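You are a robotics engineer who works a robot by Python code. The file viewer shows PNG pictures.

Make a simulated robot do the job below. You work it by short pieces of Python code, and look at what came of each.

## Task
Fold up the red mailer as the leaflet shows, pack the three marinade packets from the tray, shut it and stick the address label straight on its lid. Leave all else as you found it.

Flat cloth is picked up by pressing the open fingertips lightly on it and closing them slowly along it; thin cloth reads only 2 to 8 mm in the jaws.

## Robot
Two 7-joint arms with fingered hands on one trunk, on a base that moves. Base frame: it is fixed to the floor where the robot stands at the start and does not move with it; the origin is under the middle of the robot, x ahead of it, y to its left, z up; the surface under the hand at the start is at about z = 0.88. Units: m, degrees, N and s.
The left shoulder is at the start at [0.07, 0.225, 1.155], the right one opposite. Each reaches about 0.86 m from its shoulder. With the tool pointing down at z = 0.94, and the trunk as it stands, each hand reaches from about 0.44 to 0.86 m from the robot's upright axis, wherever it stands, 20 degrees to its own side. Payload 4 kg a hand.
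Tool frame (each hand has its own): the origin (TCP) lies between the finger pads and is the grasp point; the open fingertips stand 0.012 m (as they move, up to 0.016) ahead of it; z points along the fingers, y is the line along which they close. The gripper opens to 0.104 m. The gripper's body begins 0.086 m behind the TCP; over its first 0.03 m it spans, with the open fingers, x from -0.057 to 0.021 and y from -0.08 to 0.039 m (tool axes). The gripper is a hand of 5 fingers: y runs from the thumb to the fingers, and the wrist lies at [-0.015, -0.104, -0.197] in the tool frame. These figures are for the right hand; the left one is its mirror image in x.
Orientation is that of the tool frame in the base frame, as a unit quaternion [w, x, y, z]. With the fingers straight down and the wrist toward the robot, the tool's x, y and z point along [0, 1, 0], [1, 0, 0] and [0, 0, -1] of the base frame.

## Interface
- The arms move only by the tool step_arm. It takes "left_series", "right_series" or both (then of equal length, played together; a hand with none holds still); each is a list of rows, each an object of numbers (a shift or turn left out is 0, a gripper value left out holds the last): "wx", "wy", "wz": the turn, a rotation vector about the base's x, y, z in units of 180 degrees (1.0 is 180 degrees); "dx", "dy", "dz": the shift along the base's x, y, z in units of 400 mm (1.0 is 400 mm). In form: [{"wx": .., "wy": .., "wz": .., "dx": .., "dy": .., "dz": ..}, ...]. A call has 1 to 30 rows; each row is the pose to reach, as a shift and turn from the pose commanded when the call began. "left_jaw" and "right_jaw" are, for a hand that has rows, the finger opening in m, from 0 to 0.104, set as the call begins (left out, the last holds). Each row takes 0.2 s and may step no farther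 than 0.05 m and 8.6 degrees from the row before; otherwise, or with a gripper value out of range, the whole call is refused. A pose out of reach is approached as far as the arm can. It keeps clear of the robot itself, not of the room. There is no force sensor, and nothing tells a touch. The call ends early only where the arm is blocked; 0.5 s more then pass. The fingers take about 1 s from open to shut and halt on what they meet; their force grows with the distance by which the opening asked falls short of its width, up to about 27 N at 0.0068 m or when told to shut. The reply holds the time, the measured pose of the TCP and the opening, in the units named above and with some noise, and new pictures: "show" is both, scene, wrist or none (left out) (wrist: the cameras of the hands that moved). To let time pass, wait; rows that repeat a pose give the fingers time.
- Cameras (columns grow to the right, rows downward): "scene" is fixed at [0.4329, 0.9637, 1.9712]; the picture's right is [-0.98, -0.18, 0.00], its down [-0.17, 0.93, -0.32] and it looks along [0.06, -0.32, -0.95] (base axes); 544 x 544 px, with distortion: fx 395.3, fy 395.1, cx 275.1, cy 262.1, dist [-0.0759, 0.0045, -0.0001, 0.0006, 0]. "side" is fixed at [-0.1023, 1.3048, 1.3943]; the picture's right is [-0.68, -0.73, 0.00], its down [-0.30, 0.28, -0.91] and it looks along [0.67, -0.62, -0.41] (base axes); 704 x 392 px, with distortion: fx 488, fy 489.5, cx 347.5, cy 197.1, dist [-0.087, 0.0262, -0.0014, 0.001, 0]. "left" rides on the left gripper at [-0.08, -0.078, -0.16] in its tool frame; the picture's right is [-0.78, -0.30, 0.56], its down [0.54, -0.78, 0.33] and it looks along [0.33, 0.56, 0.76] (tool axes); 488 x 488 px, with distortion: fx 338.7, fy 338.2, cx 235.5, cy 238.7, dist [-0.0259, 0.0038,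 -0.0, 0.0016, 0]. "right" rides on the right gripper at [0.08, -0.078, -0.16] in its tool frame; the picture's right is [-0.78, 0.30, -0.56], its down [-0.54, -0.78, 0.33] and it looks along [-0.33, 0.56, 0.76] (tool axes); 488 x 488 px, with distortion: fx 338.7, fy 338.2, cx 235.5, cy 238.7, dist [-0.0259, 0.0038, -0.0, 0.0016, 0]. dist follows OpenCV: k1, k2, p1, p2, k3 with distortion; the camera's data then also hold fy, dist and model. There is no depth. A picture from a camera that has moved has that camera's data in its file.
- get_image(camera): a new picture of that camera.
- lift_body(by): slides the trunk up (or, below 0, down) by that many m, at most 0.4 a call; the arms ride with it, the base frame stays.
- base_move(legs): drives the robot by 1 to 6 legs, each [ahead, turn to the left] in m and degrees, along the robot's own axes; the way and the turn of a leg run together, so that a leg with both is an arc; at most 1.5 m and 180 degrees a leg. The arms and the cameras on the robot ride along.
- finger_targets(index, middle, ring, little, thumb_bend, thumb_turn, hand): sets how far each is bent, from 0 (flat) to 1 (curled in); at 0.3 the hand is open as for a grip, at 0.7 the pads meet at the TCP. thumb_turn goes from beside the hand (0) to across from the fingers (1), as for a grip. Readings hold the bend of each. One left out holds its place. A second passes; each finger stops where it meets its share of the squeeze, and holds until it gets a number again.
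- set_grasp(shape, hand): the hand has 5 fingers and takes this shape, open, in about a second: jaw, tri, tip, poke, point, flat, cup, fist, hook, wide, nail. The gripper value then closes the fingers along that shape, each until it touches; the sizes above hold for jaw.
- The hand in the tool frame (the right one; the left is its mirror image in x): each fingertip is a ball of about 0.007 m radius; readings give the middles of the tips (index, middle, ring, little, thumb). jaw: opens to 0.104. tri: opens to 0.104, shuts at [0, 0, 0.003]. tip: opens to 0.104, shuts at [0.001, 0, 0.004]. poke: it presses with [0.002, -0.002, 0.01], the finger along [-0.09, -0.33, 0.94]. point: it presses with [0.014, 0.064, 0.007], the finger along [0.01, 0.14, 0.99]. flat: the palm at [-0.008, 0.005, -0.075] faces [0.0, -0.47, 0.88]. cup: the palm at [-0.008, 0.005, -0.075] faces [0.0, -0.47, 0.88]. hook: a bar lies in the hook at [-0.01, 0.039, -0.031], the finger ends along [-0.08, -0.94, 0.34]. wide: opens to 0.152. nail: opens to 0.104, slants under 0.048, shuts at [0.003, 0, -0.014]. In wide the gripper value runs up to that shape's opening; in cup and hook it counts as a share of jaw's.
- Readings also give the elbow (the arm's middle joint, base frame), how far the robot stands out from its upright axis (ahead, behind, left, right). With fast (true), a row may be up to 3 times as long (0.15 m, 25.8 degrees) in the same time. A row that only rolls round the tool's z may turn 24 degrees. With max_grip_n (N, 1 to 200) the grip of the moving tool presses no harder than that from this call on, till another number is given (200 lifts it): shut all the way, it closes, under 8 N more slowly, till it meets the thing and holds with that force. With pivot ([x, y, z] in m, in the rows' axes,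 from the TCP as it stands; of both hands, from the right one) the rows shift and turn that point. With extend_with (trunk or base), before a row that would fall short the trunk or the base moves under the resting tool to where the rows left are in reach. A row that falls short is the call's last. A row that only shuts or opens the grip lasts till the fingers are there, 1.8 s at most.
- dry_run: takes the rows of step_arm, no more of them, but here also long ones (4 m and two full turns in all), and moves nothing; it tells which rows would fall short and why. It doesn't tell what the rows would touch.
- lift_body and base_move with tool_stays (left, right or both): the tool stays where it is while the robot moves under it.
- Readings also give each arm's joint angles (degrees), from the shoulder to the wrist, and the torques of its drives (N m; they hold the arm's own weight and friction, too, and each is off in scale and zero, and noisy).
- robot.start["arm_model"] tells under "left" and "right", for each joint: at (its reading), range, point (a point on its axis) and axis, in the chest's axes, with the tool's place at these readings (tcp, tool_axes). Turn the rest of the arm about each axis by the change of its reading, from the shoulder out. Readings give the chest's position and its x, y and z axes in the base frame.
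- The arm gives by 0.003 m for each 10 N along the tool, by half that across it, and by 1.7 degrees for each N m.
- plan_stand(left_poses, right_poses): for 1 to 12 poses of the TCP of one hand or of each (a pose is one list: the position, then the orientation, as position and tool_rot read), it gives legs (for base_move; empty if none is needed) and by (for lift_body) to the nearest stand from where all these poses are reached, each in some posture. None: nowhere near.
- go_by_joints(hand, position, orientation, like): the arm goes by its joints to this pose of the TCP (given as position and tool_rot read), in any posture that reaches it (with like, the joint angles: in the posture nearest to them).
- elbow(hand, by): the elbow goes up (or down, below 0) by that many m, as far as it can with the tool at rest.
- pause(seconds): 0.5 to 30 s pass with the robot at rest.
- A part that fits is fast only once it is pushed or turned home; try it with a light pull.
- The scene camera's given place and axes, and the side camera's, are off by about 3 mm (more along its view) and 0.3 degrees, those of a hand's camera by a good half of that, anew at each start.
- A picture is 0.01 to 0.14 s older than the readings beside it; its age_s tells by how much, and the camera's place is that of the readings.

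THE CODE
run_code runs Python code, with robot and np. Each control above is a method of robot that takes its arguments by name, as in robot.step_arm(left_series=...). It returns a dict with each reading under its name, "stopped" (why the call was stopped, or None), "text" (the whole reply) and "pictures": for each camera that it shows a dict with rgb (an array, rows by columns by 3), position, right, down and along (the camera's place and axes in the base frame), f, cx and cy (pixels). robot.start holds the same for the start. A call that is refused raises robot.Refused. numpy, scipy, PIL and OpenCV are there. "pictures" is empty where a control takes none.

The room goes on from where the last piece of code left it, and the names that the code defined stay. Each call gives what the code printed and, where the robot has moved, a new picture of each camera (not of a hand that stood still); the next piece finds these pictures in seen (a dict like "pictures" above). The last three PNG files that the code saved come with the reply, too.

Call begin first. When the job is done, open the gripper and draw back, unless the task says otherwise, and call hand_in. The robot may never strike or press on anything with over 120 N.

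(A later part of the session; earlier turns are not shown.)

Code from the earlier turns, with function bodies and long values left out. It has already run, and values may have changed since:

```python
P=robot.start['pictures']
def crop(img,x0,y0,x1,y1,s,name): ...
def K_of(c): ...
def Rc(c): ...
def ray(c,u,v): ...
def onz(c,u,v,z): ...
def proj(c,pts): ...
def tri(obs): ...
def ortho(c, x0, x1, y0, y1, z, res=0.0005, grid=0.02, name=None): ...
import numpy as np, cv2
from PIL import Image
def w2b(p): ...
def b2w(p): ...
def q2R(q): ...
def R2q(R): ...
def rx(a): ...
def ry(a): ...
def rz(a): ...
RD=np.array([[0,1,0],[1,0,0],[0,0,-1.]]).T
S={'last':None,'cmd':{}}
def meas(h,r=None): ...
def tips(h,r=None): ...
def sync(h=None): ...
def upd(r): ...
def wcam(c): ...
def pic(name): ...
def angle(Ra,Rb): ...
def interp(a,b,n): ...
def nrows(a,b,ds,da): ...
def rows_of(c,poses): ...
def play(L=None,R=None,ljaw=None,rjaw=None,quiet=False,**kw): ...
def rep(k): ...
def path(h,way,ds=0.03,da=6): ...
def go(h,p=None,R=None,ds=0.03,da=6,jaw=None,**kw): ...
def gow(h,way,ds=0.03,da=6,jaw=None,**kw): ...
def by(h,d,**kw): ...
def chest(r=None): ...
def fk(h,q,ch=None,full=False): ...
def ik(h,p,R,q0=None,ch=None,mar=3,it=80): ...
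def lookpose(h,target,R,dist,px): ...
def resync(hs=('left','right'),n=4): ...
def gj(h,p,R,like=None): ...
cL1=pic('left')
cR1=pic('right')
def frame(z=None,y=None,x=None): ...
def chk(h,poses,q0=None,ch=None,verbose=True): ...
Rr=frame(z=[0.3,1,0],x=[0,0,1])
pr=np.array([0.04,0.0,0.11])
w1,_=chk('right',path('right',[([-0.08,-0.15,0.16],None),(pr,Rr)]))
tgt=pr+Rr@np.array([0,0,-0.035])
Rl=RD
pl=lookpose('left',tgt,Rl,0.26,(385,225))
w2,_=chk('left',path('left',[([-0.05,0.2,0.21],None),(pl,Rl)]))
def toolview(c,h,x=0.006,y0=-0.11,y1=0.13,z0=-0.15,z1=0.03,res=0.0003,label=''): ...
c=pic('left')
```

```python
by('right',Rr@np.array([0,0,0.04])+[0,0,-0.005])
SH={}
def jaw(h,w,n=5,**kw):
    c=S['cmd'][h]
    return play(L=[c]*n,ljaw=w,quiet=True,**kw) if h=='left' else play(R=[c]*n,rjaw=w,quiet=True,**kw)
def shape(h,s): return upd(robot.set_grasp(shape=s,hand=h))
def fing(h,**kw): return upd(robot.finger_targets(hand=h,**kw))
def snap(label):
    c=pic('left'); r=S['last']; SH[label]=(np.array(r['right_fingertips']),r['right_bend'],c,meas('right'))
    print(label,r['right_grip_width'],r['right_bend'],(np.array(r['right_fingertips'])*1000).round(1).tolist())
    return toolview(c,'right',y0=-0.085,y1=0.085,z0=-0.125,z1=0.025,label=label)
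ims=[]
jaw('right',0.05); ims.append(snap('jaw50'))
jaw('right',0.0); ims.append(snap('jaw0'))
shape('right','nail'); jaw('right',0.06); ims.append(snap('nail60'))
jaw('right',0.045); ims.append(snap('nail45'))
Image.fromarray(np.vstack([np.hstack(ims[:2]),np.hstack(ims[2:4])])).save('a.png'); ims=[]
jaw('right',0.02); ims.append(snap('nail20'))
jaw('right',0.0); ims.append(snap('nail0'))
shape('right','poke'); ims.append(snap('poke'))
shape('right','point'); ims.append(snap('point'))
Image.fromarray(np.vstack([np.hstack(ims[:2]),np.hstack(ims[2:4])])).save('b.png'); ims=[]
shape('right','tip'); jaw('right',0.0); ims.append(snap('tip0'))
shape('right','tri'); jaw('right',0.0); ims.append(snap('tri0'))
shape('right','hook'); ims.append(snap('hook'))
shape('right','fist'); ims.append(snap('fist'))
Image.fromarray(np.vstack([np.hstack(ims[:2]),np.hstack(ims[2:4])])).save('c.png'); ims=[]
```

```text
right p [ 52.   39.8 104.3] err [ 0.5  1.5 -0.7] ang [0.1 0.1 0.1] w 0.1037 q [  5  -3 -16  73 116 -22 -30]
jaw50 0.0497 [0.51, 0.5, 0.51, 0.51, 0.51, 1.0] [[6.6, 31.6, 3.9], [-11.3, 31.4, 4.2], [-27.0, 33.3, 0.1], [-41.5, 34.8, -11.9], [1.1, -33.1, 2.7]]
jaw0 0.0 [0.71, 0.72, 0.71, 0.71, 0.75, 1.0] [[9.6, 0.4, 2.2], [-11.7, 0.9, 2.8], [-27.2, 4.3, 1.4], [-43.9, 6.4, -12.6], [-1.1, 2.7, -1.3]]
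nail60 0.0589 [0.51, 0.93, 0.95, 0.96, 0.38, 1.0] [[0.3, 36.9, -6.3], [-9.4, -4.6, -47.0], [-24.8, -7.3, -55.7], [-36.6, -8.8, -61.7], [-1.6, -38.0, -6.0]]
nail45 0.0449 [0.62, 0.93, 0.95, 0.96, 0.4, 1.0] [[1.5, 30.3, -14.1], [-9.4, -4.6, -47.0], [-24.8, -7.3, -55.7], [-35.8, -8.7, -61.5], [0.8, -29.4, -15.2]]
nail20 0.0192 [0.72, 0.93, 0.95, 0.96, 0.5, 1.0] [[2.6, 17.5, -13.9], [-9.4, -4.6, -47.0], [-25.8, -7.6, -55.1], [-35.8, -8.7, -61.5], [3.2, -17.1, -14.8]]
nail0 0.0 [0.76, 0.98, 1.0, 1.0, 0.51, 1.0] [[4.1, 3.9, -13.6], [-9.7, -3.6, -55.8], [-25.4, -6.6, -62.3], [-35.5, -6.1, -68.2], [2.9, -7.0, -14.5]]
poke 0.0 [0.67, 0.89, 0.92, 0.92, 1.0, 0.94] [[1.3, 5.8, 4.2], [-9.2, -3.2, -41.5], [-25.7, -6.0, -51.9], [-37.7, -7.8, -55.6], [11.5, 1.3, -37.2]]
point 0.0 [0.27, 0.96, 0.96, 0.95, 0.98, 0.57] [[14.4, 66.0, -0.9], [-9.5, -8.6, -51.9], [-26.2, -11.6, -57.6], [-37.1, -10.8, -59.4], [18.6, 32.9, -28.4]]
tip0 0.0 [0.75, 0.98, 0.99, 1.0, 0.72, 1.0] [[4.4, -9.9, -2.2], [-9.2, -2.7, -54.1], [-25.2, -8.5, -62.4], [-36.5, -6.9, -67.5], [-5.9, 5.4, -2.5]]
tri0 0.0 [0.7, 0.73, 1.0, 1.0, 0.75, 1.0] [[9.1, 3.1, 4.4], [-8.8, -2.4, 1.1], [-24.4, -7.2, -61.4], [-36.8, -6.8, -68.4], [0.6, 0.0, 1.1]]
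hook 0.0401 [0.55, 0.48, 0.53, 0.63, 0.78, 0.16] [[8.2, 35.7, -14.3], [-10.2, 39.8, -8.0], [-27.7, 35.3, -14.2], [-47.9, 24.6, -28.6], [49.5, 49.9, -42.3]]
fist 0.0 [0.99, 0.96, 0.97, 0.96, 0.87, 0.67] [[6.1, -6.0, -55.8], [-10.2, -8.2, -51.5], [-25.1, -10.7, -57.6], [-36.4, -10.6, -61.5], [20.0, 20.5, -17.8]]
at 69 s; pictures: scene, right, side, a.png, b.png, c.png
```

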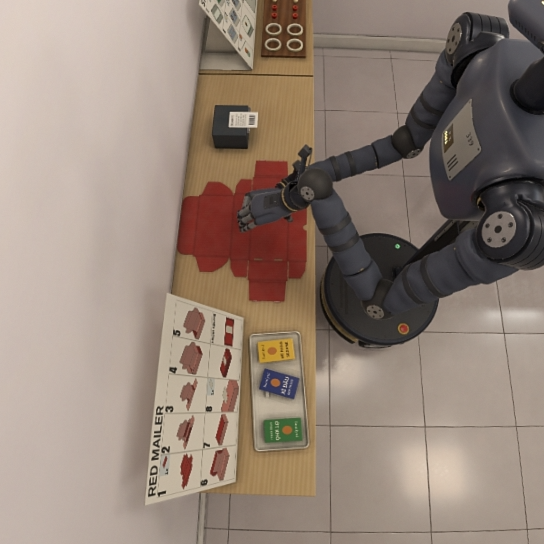

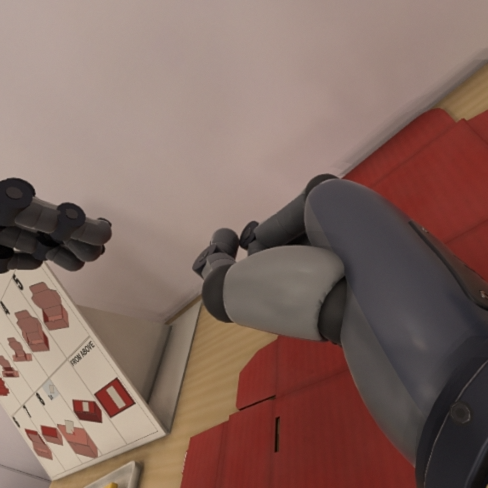

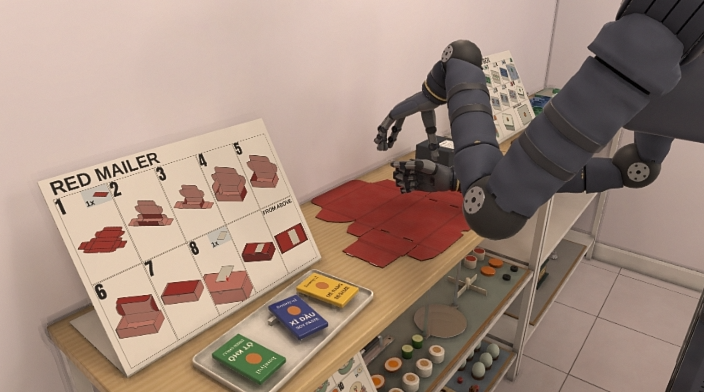

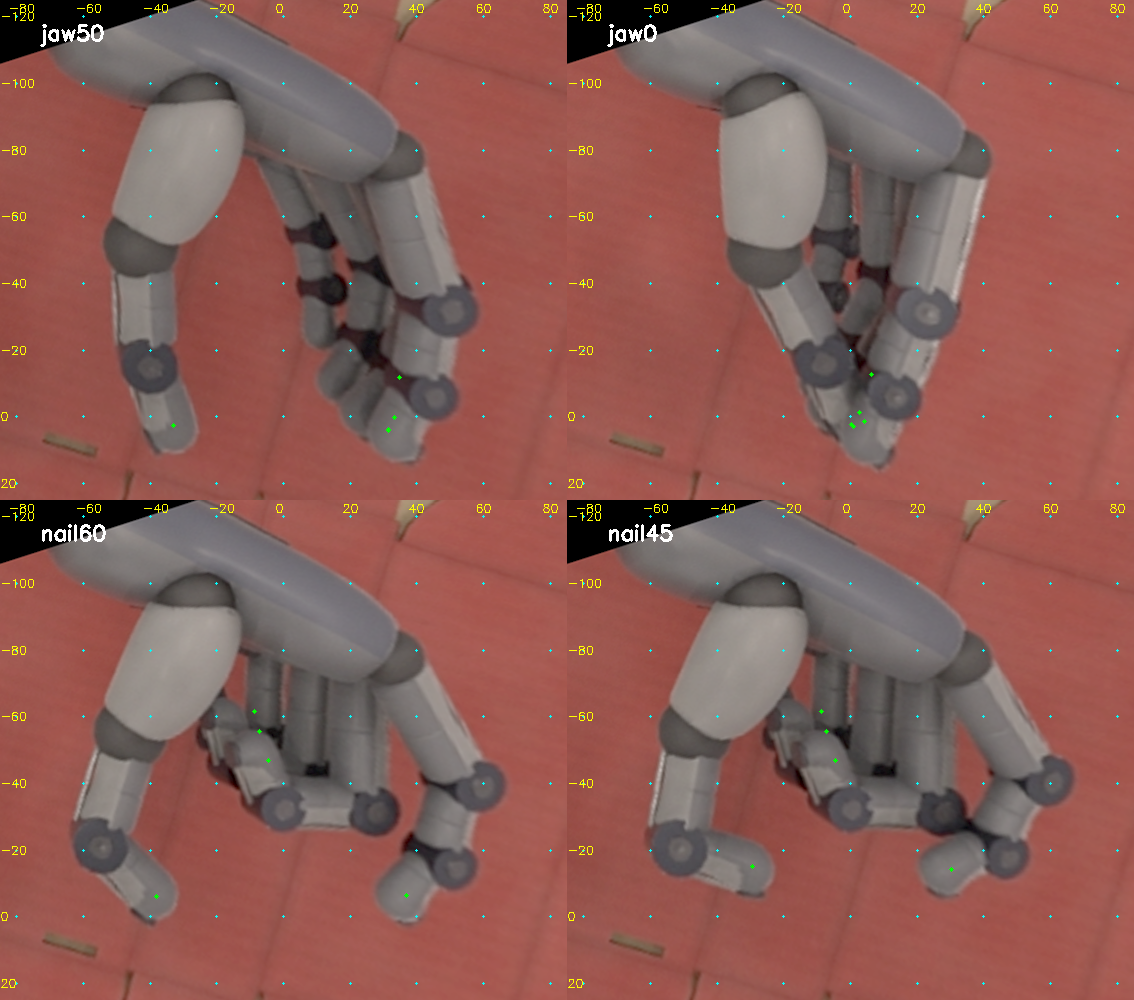

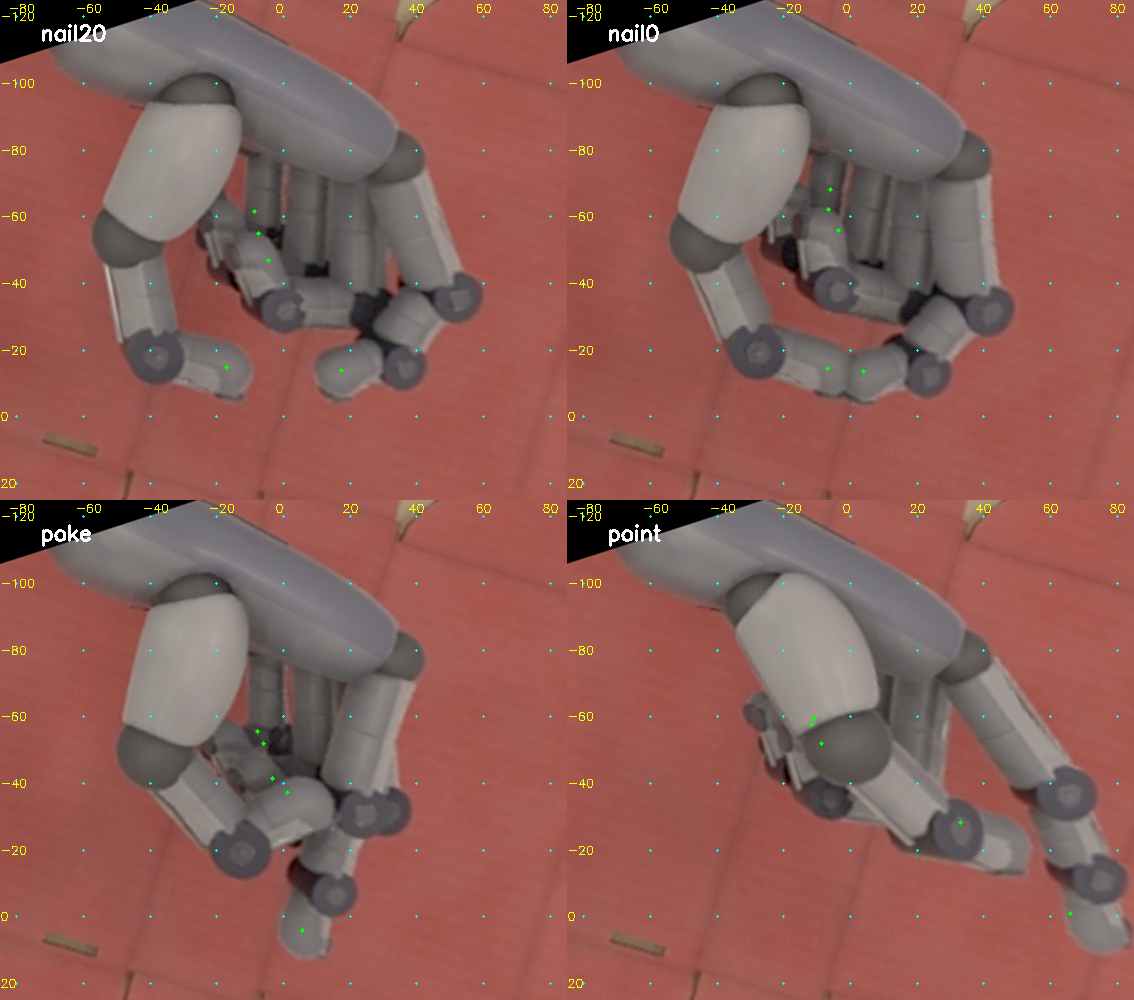

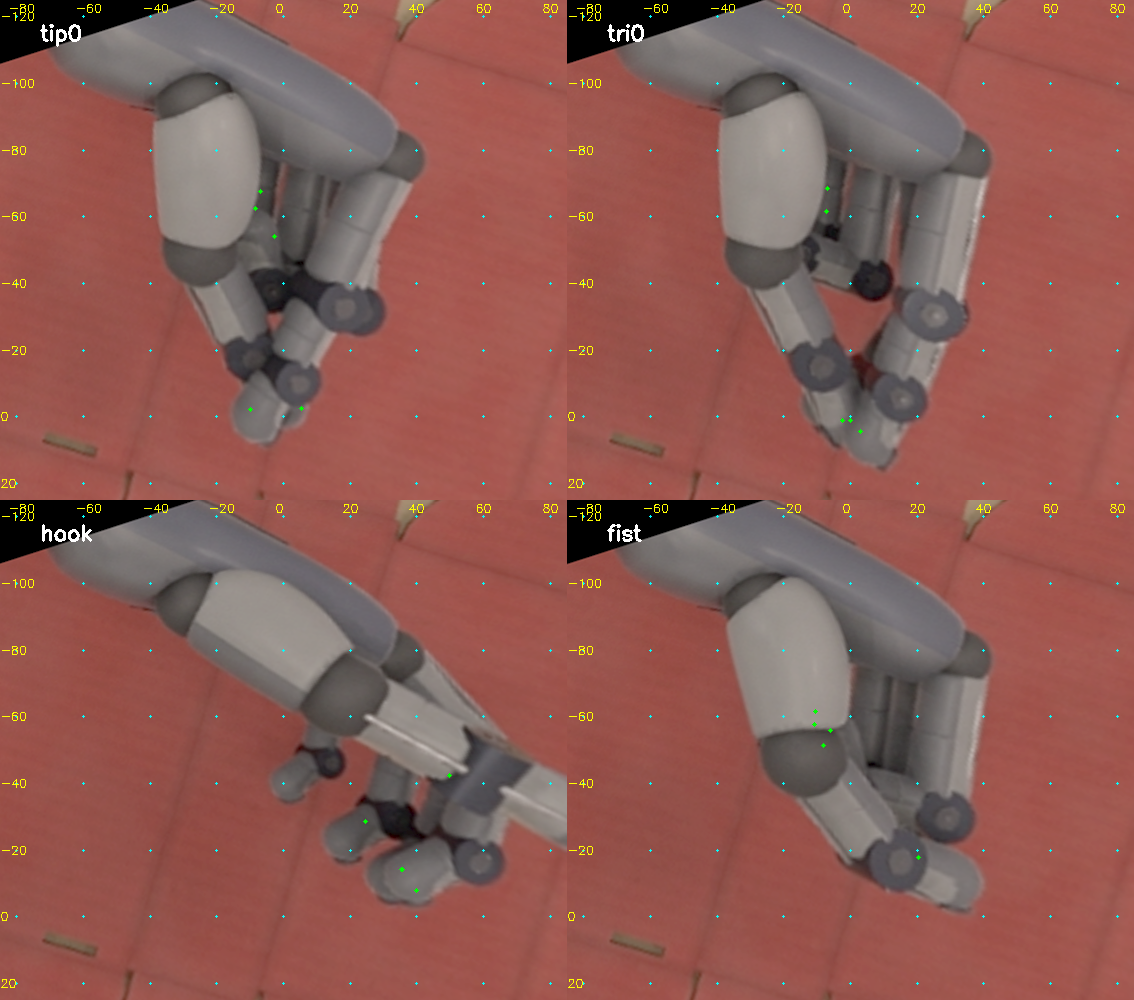

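```python
shape('right','jaw')
ims=[]
for b in (0.0,0.15,0.3,0.45,0.6,0.7,0.85,1.0):
    fing('right',index=b,middle=b,ring=b,little=b,thumb_bend=min(b,0.3),thumb_turn=1.0); ims.append(snap('f%.2f'%b))
Image.fromarray(np.vstack([np.hstack(ims[:4]),np.hstack(ims[4:8])])).resize((1700,750)).save('a.png'); ims=[]
fing('right',index=0.1,middle=0.1,ring=0.1,little=0.1)
for b,t in ((0.5,1),(0.7,1),(1.0,1),(0.3,0.75),(0.3,0.5),(0.0,0.5),(0.3,0.0),(0.0,0.0)):
    fing('right',thumb_bend=b,thumb_turn=t); ims.append(snap('t%.2f_%.2f'%(b,t)))
Image.fromarray(np.vstack([np.hstack(ims[:4]),np.hstack(ims[4:8])])).resize((1700,750)).save('b.png'); ims=[]
```

```text
f0.00 0.1328 [0.19, 0.06, 0.01, 0.18, 0.1, 0.95] [[8.9, 72.7, -4.4], [-11.0, 98.2, -13.5], [-33.7, 97.2, -23.4], [-49.7, 65.1, -24.1], [2.9, -75.0, -5.2]]
f0.15 0.1358 [0.14, 0.15, 0.15, 0.17, 0.19, 0.97] [[8.1, 78.5, -8.3], [-11.0, 84.5, -3.0], [-29.1, 80.6, -9.1], [-47.3, 64.4, -25.2], [1.6, -71.7, -3.2]]
f0.30 0.1028 [0.3, 0.29, 0.3, 0.31, 0.27, 0.98] [[5.5, 58.4, 3.0], [-11.1, 61.6, 3.6], [-27.9, 59.2, -0.2], [-42.7, 57.0, -19.3], [-0.3, -59.4, 1.9]]
f0.45 0.0965 [0.35, 0.45, 0.45, 0.45, 0.33, 0.97] [[7.0, 52.1, 3.6], [-11.2, 38.5, 4.3], [-26.3, 40.6, -0.6], [-41.8, 41.9, -11.1], [-0.3, -59.4, 1.9]]
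f0.60 0.0648 [0.6, 0.6, 0.6, 0.57, 0.33, 0.98] [[6.0, 20.5, 4.1], [-10.4, 20.2, 3.7], [-26.8, 21.6, 0.0], [-42.4, 26.0, -12.2], [-0.3, -59.4, 1.9]]
f0.70 0.0517 [0.69, 0.7, 0.7, 0.7, 0.34, 0.98] [[6.1, 6.9, 3.8], [-11.4, 7.9, 4.5], [-28.4, 8.0, 0.3], [-42.6, 10.5, -12.4], [-0.3, -59.4, 1.9]]
f0.85 0.0382 [0.76, 0.81, 0.81, 0.79, 0.3, 0.98] [[5.0, -7.5, -6.9], [-10.2, -13.0, -17.5], [-23.3, -14.2, -20.0], [-35.4, -8.8, -24.8], [-0.3, -59.4, 1.9]]
f1.00 0.0343 [0.84, 0.93, 0.93, 0.9, 0.33, 0.99] [[4.3, -16.8, -23.9], [-9.5, -18.4, -44.1], [-23.3, -21.9, -49.1], [-34.0, -19.6, -48.0], [0.2, -60.0, 1.7]]
t0.50_1.00 0.0985 [0.16, 0.23, 0.29, 0.3, 0.5, 0.99] [[8.8, 78.8, -9.8], [-11.2, 70.7, -1.8], [-28.8, 62.8, -6.2], [-46.8, 58.5, -22.8], [0.6, -32.1, 3.5]]
t0.70_1.00 0.0808 [0.09, 0.1, 0.1, 0.09, 0.83, 1.0] [[10.6, 85.2, -13.0], [-10.4, 92.0, -6.5], [-30.9, 86.6, -12.6], [-49.7, 71.2, -29.1], [-0.4, -8.8, 2.5]]
t1.00_1.00 0.042 [0.1, 0.1, 0.1, 0.09, 1.0, 0.69] [[9.5, 85.9, -12.7], [-10.4, 92.0, -6.5], [-30.9, 86.6, -12.6], [-49.7, 71.2, -29.1], [13.3, 30.8, -21.8]]
t0.30_0.75 0.1096 [0.1, 0.1, 0.1, 0.09, 0.32, 0.69] [[9.5, 85.9, -12.7], [-10.4, 92.0, -6.5], [-30.9, 86.6, -12.6], [-50.2, 69.6, -30.3], [39.9, -34.0, 1.2]]
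t0.30_0.50 0.1394 [0.1, 0.1, 0.1, 0.1, 0.31, 0.49] [[9.5, 85.9, -12.7], [-10.4, 92.0, -6.5], [-30.9, 86.6, -12.6], [-48.6, 71.3, -29.7], [71.1, -56.5, -20.7]]
t0.00_0.50 0.1548 [0.1, 0.1, 0.1, 0.1, 0.06, 0.47] [[9.5, 85.9, -12.7], [-10.4, 92.0, -6.5], [-30.9, 86.6, -12.6], [-48.6, 71.3, -29.7], [71.8, -70.3, -29.6]]
t0.30_0.00 0.1463 [0.1, 0.1, 0.1, 0.09, 0.33, 0.2] [[9.5, 85.9, -12.7], [-10.4, 92.0, -6.5], [-30.9, 86.6, -12.6], [-48.6, 71.3, -29.7], [101.1, -39.5, -57.3]]
t0.00_0.00 0.1641 [0.1, 0.1, 0.1, 0.09, 0.07, 0.0] [[9.5, 85.9, -12.7], [-10.4, 92.0, -6.5], [-30.9, 86.6, -12.6], [-49.7, 71.0, -29.9], [107.9, -43.6, -87.8]]
at 90 s; pictures: scene, right, side, a.png, b.png
```

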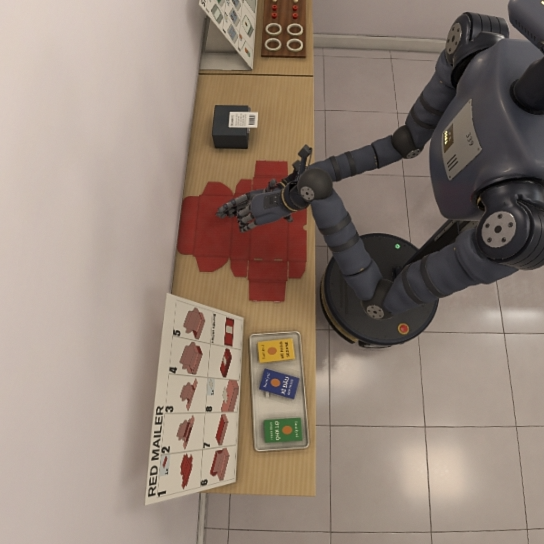

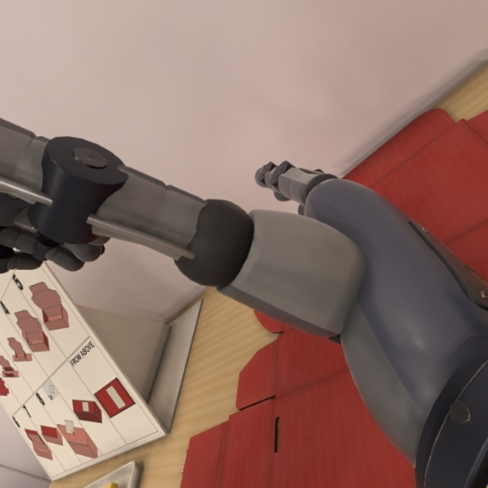

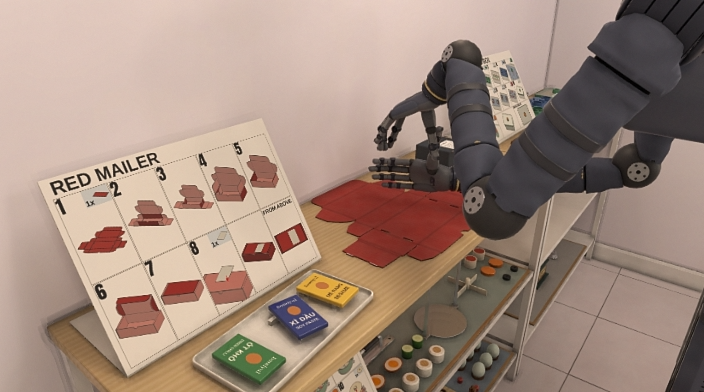

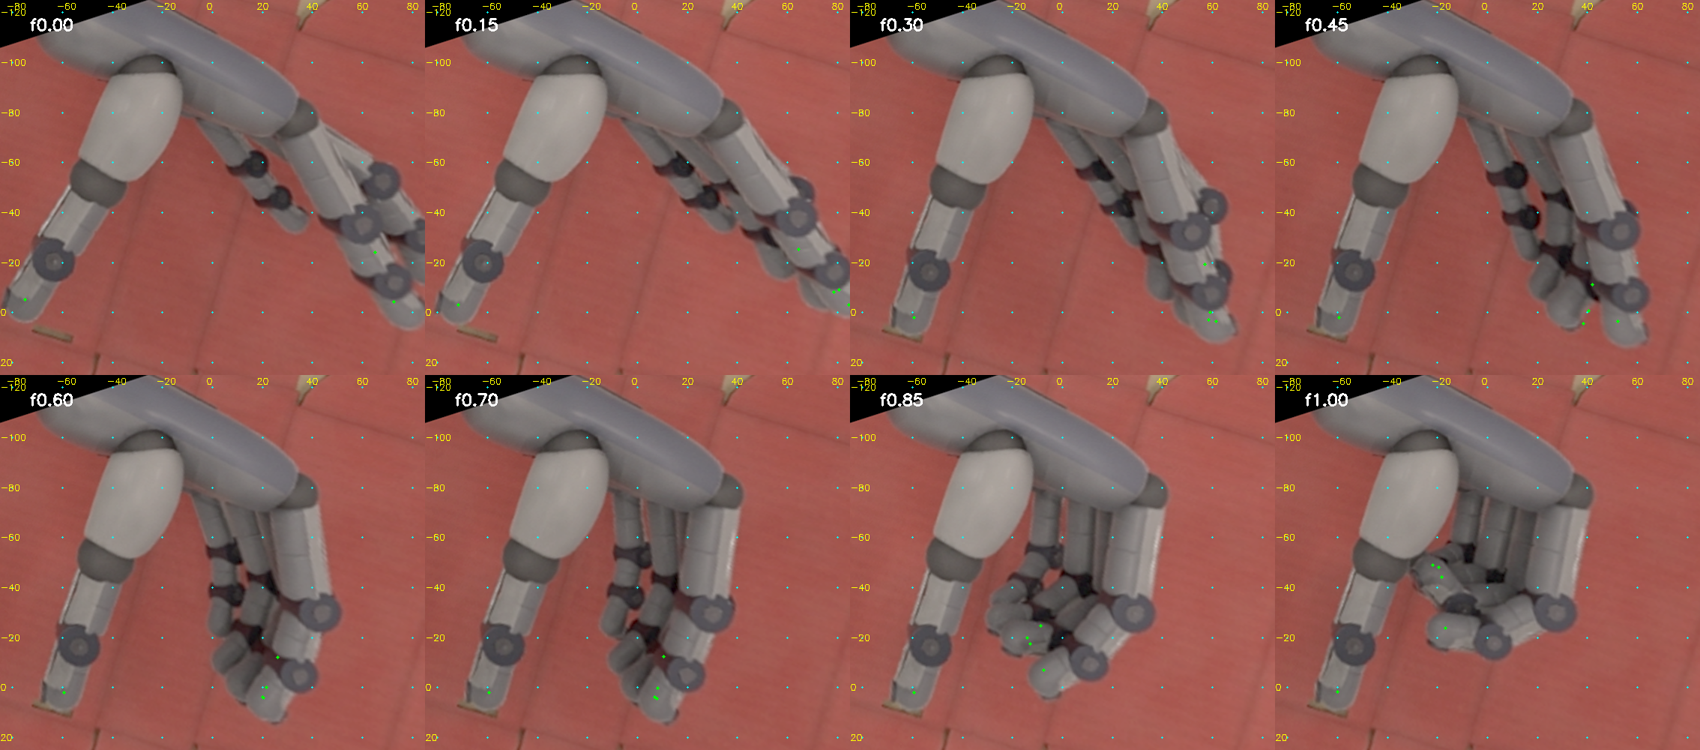

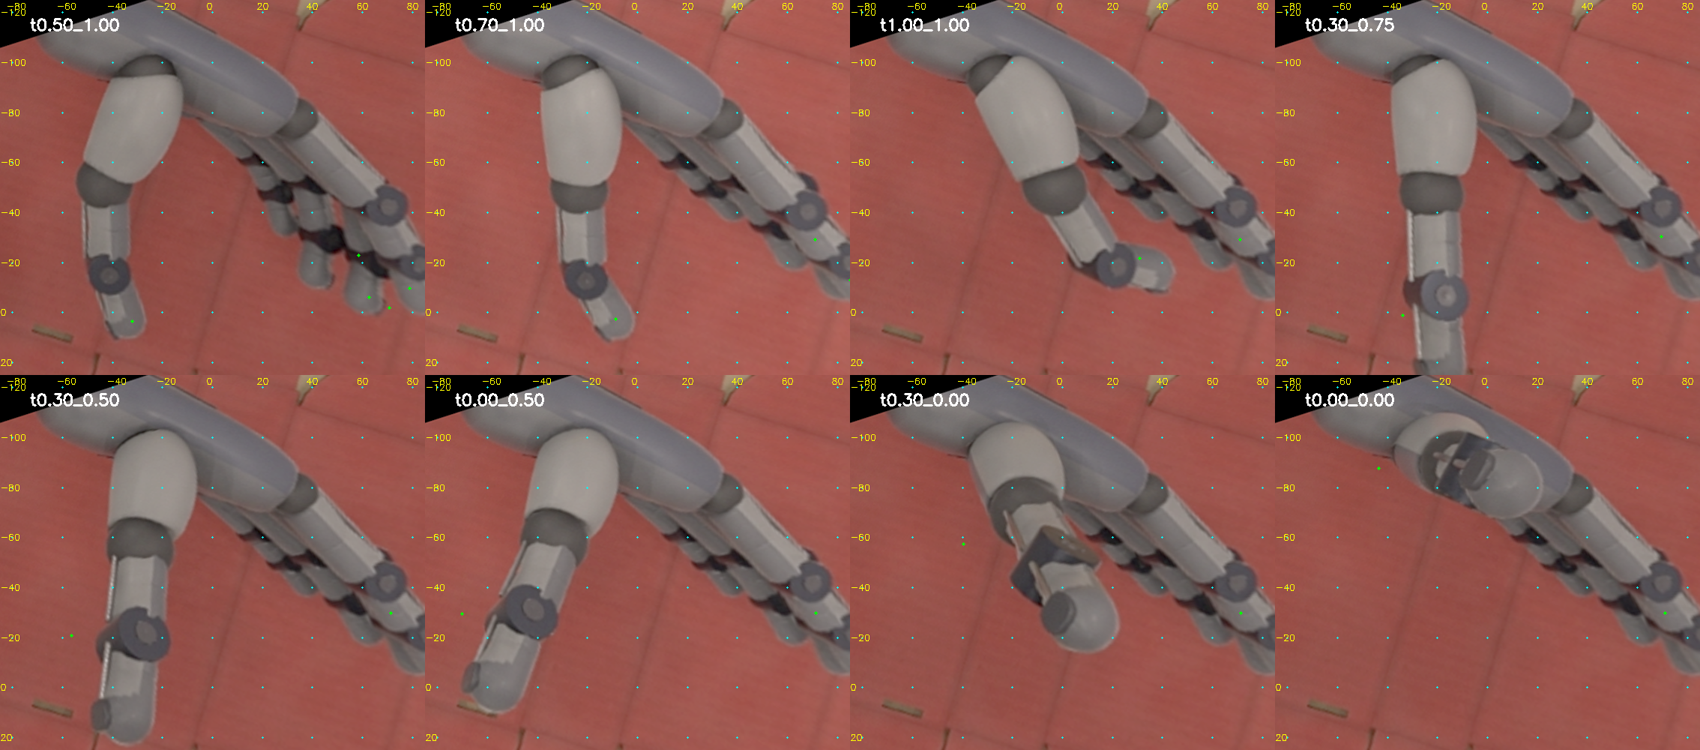

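```python
gow('left',[([0.0,0.12,0.22],None),([-0.06,0.22,0.14],rz(-20)@RD)])
shape('right','poke'); shape('left','poke')
gow('right',[([-0.02,-0.12,0.14],None),([-0.09,-0.22,0.08],rz(20)@RD)])
def tipw(h,i=0): return tips(h)[i]
def tiploc(h,i=0): return np.array(S['last'][h+'_fingertips'][i])
def pose_for(loc,target,R): return np.array(target,float)-R@np.array(loc,float)
def probe(h,d,n,i=0):
    for k in range(n):
        by(h,d,quiet=True); r=S['last']
        p,R=meas(h)
        print('cmd z %.1f'%(S['cmd'][h][0][2]*1000),'err',((p-S['cmd'][h][0])*1000).round(1),'tipw',(tipw(h,i)*1000).round(1),'loc',(tiploc(h,i)*1000).round(1),'tq',np.round(r[h+'_joint torques'],1))
go('right',pose_for(tiploc('right'),[-0.09,-0.22,0.016],rz(20)@RD))
probe('right',[0,0,-0.0015],8)
```

```text
left p [-60.5 221.7 136.5] err [-0.5  1.7 -3.5] ang [ 0.  -0.3  0.4] w 0.1038 q [  4  40 -16 125  33 -74  14]
right p [ -89.6 -218.5   79.6] err [ 0.4  1.5 -0.4] ang [-0.1 -0.1  0.1] w 0.0 q [  4  52 -34 123  26 -59  30]
right p [ -88.6 -221.3   19.6] err [ 1.2  1.4 -0.2] ang [0.  0.  0.1] w 0.0 q [  2  48 -36 114  22 -50  28]
cmd z 18.3 err [ 0.8  1.3 -0.4] tipw [ -89.2 -218.7   14.1] loc [2.7 0.7 3.8] tq [ 6.1  5.2  4.   6.5 -0.6  0.5  0.2]
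cmd z 16.8 err [ 0.5  1.3 -1.1] tipw [ -89.5 -218.7   11.9] loc [2.7 0.7 3.8] tq [ 6.4  5.5  4.1  6.6 -0.7  0.5  0.2]
cmd z 15.3 err [ 1.5  1.3 -0.5] tipw [ -88.5 -218.7   11. ] loc [2.7 0.7 3.8] tq [ 7.4  5.4  3.4  6.8 -0.6  0.5  0.2]
cmd z 13.8 err [ 1.4 -0.5  0.5] tipw [ -88.6 -220.5   10.5] loc [2.7 0.7 3.8] tq [ 6.   6.1  4.   6.9 -0.5  0.5  0.2]
cmd z 12.3 err [-0.4  1.6 -0.5] tipw [ -90.4 -218.4    8. ] loc [2.7 0.7 3.8] tq [ 6.2  5.   3.8  6.8 -0.7  0.5  0.3]
cmd z 10.8 err [0.3 0.6 0.5] tipw [ -91.  -220.2    7.5] loc [ 2.4 -0.8  3.8] tq [ 5.7  5.2  3.4  5.8 -0.5  0.2  0.2]
cmd z 9.3 err [0.8 0.7 1.8] tipw [ -90.4 -220.1    7.3] loc [ 2.4 -0.8  3.8] tq [ 5.2  5.1  2.6  5.2 -0.4 -0.   0.1]
cmd z 7.8 err [-0.1  0.2  2.5] tipw [ -91.  -220.5    6.5] loc [ 2.3 -0.4  3.8] tq [ 4.5  5.8  2.5  4.7 -0.4 -0.3  0.1]
at 105 s; pictures: scene, right, left, side
```

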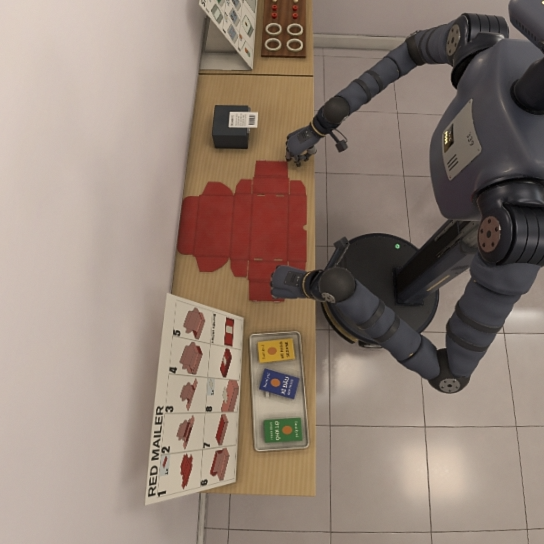

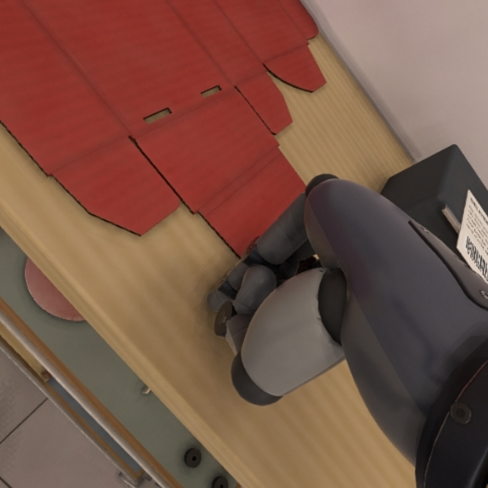

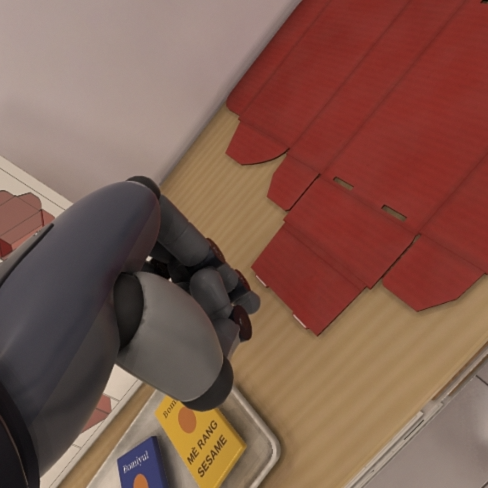

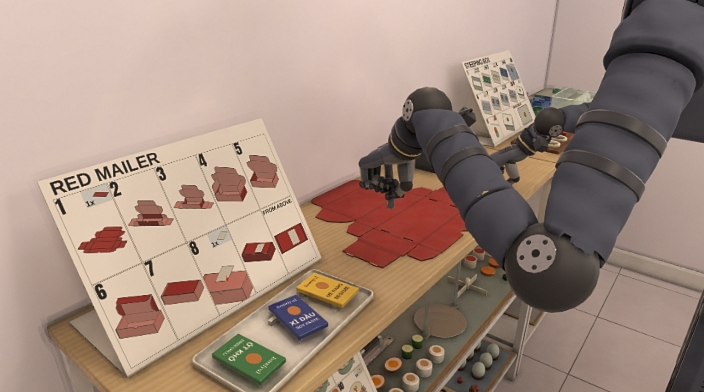

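```python
by('right',[0,0,0.06])
def nudge(h,d): S['cmd'][h]=(S['cmd'][h][0]+np.array(d,float),S['cmd'][h][1])
nudge('left',[-0.0003,0.002,-0.0028]); nudge('right',[0.0005,0.001,-0.0004])
go('left',pose_for(tiploc('left'),[-0.10,0.21,0.05],rz(-20)@RD))
go('left',pose_for(tiploc('left'),[-0.10,0.21,0.013],rz(-20)@RD))
probe('left',[0,0,-0.0012],7)
by('left',[0,0,0.08])
CAL={'left':[cL1],'right':[cR1]}
def mir(p,R):
    M=np.diag([1,-1,1.]); return M@np.array(p,float), M@R@np.diag([-1,1,1.])
views=[([-0.02,0.16,0.22],rz(-10)@RD),([0.03,0.15,0.14],rz(-45)@ry(5)@RD),([0.0,0.2,0.12],rz(-70)@ry(-5)@RD),([-0.07,0.14,0.12],rz(10)@ry(-15)@RD)]
for h in ('left','right'):
    home=S['cmd'][h]
    for v in views:
        v=(np.array(v[0]),v[1])
        if h=='right': v=mir(*v)
        if chk(h,path(h,[v]))[0]>0.002: continue
        go(h,*v); upd(robot.pause(seconds=0.6)); CAL[h].append(pic(h))
    go(h,home[0]+[-0.03,0,0.06],home[1])
CAL['scene']=[wcam(P['scene'])]; CAL['side']=[wcam(P['side'])]
Image.fromarray(np.vstack([np.hstack([c['rgb'] for c in CAL[h][1:]]) for h in ('left','right')])).save('a.png')
```

```text
right p [ -90.9 -223.4   67.2] err [-1.2 -0.6 -0.6] ang [-0.1 -0.1  0. ] w 0.0 q [  3  52 -34 122  25 -57  30]
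left p [-101.2  211.2   53.1] err [-1.3 -0.9  0.3] ang [ 0.  -0.3  0. ] w 0.0001 q [ -8  38 -18 121  24 -61  14]
left p [-101.4  211.1   15.5] err [-1.5 -1.  -0.3] ang [ 0.  -0.3  0. ] w 0.0001 q [ -9  36 -20 115  22 -55  12]
cmd z 14.6 err [ 1.2 -0.4  2.1] tipw [-98.8 209.6  13.9] loc [-2.   0.6  2.8] tq [ 7.4  6.1  1.2  5.5  0.   0.5 -0.1]
cmd z 13.4 err [ 0.9 -0.9  1.7] tipw [-99.1 209.1  12.3] loc [-2.   0.6  2.8] tq [ 7.3  6.1  1.3  5.7 -0.2  0.6 -0.1]
cmd z 12.2 err [ 1.1 -0.6  1.8] tipw [-98.9 209.4  11.2] loc [-2.   0.6  2.8] tq [ 7.2  6.   1.3  5.7 -0.2  0.6 -0.1]
cmd z 11.0 err [-1.1 -1.4  0.9] tipw [-101.1  208.6    9.1] loc [-2.   0.6  2.8] tq [ 7.1  6.3  1.4  5.8  0.1  0.5 -0.1]
cmd z 9.8 err [ 0.3 -1.5  1.4] tipw [-99.7 208.5   8.4] loc [-2.   0.6  2.8] tq [ 6.7  6.   1.3  5.7 -0.2  0.6 -0.1]
cmd z 8.6 err [-1.1 -0.5  0.9] tipw [-101.1  209.5    6.7] loc [-2.   0.6  2.8] tq [ 5.6  6.   1.3  5.4 -0.   0.4 -0.1]
cmd z 7.4 err [-1.  -0.6  2. ] tipw [-102.6  209.4    6. ] loc [-2.5 -1.   3.4] tq [ 6.3  6.   0.8  4.7  0.   0.4 -0.2]
left p [-99.4 210.2  87.5] err [ 0.4 -1.9  0.1] ang [ 0.  -0.3  0. ] w 0.0001 q [ -6  39 -17 126  26 -66  15]
left worst 0.0 end [ 24.  26. -23. 125.  23. -98.  26.] min [ -2.  26. -23. 125.  23. -98.  17.] max [ 24.  38. -17. 128.  26. -72.  26.]
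left p [-19.5 158.  220.3] err [ 0.5 -2.   0.3] ang [-0.1 -0.1  0. ] w 0.0001 q [ 24  25 -23 125  23 -98  26]
left worst 0.0 end [ 30.  28. -28.  99.  47. -80. -13.] min [ 24.  27. -28.  99.  27. -94. -13.] max [ 30.  28. -23. 122.  47. -80.  21.]
left p [ 30.3 146.2 141.5] err [ 0.3 -3.8  1.5] ang [-0.4  0.   0.1] w 0.0001 q [ 30  27 -28  99  47 -80 -13]
left worst 0.0 end [ 23.  37. -21.  94.  74. -75. -51.] min [ 23.  30. -27.  94.  52. -78. -51.] max [ 28.  37. -21.  99.  74. -75. -20.]
left p [ -0.5 198.3 120.9] err [-0.5 -1.7  0.9] ang [-0.4  0.  -0.1] w 0.0001 q [ 23  36 -21  94  74 -75 -51]
left worst 0.0 end [-13.   1. -20. 128. -27. -69.  27.] min [-13.   1. -20.  99. -27. -71. -44.] max [ 20.  37. -15. 128.  71. -63.  27.]
left p [-68.  137.5 121.6] err [ 2.  -2.5  1.6] ang [-0.2 -0.3 -0.2] w 0.0001 q [ -9  10 -26 128 -26 -73  37]
left p [-127.8  210.3  149.5] err [ 2.1 -1.8  2.1] ang [-0.1 -0.1 -0.1] w 0.0001 q [ -8  37  -9 138  30 -79  15]
right worst 0.0 end [ 31.  35. -35. 125.  29. -94.  38.] min [  7.  35. -35. 124.  26. -94.  31.] max [ 31.  49. -33. 126.  29. -64.  38.]
right p [ -21.6 -161.5  220. ] err [-1.6 -1.5  0. ] ang [0.1 0.2 0. ] w 0.0 q [ 32  35 -35 125  30 -94  38]
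right worst 0.0 end [ 37.  34. -41.  99.  52. -73.  -5.] min [ 32.  34. -41.  99.  33. -89.  -5.] max [ 37.  36. -36. 121.  52. -73.  32.]
right p [  28.9 -152.8  140. ] err [-1.1 -2.8  0. ] ang [ 0.1  0.  -0.1] w 0.0 q [ 37  35 -40  99  52 -73  -5]
right worst 0.0 end [ 29.  44. -35.  95.  81. -65. -47.] min [ 29.  37. -40.  95.  57. -70. -47.] max [ 35.  44. -35.  99.  81. -65. -12.]
right p [   0.2 -202.2  119.9] err [ 0.2 -2.2 -0.1] ang [-0.  -0.3  0.2] w 0.0 q [ 29  44 -35  95  81 -66 -48]
right worst 0.0 end [ -5.  14. -31. 127. -26. -77.  43.] min [ -5.  14. -34.  99. -26. -77. -39.] max [ 26.  47. -27. 128.  76. -54.  43.]
right p [ -72.5 -141.4  120.8] err [-2.5 -1.4  0.8] ang [-0.1 -0.3 -0.3] w 0.0 q [ -6  13 -30 128 -27 -76  42]
right p [-120.5 -223.   128.5] err [-1.3 -1.2  1.1] ang [-0.1  0.1  0.2] w 0.0 q [ -8  43 -14 134  29 -72  19]
at 138 s; pictures: scene, right, left, side, a.png
```

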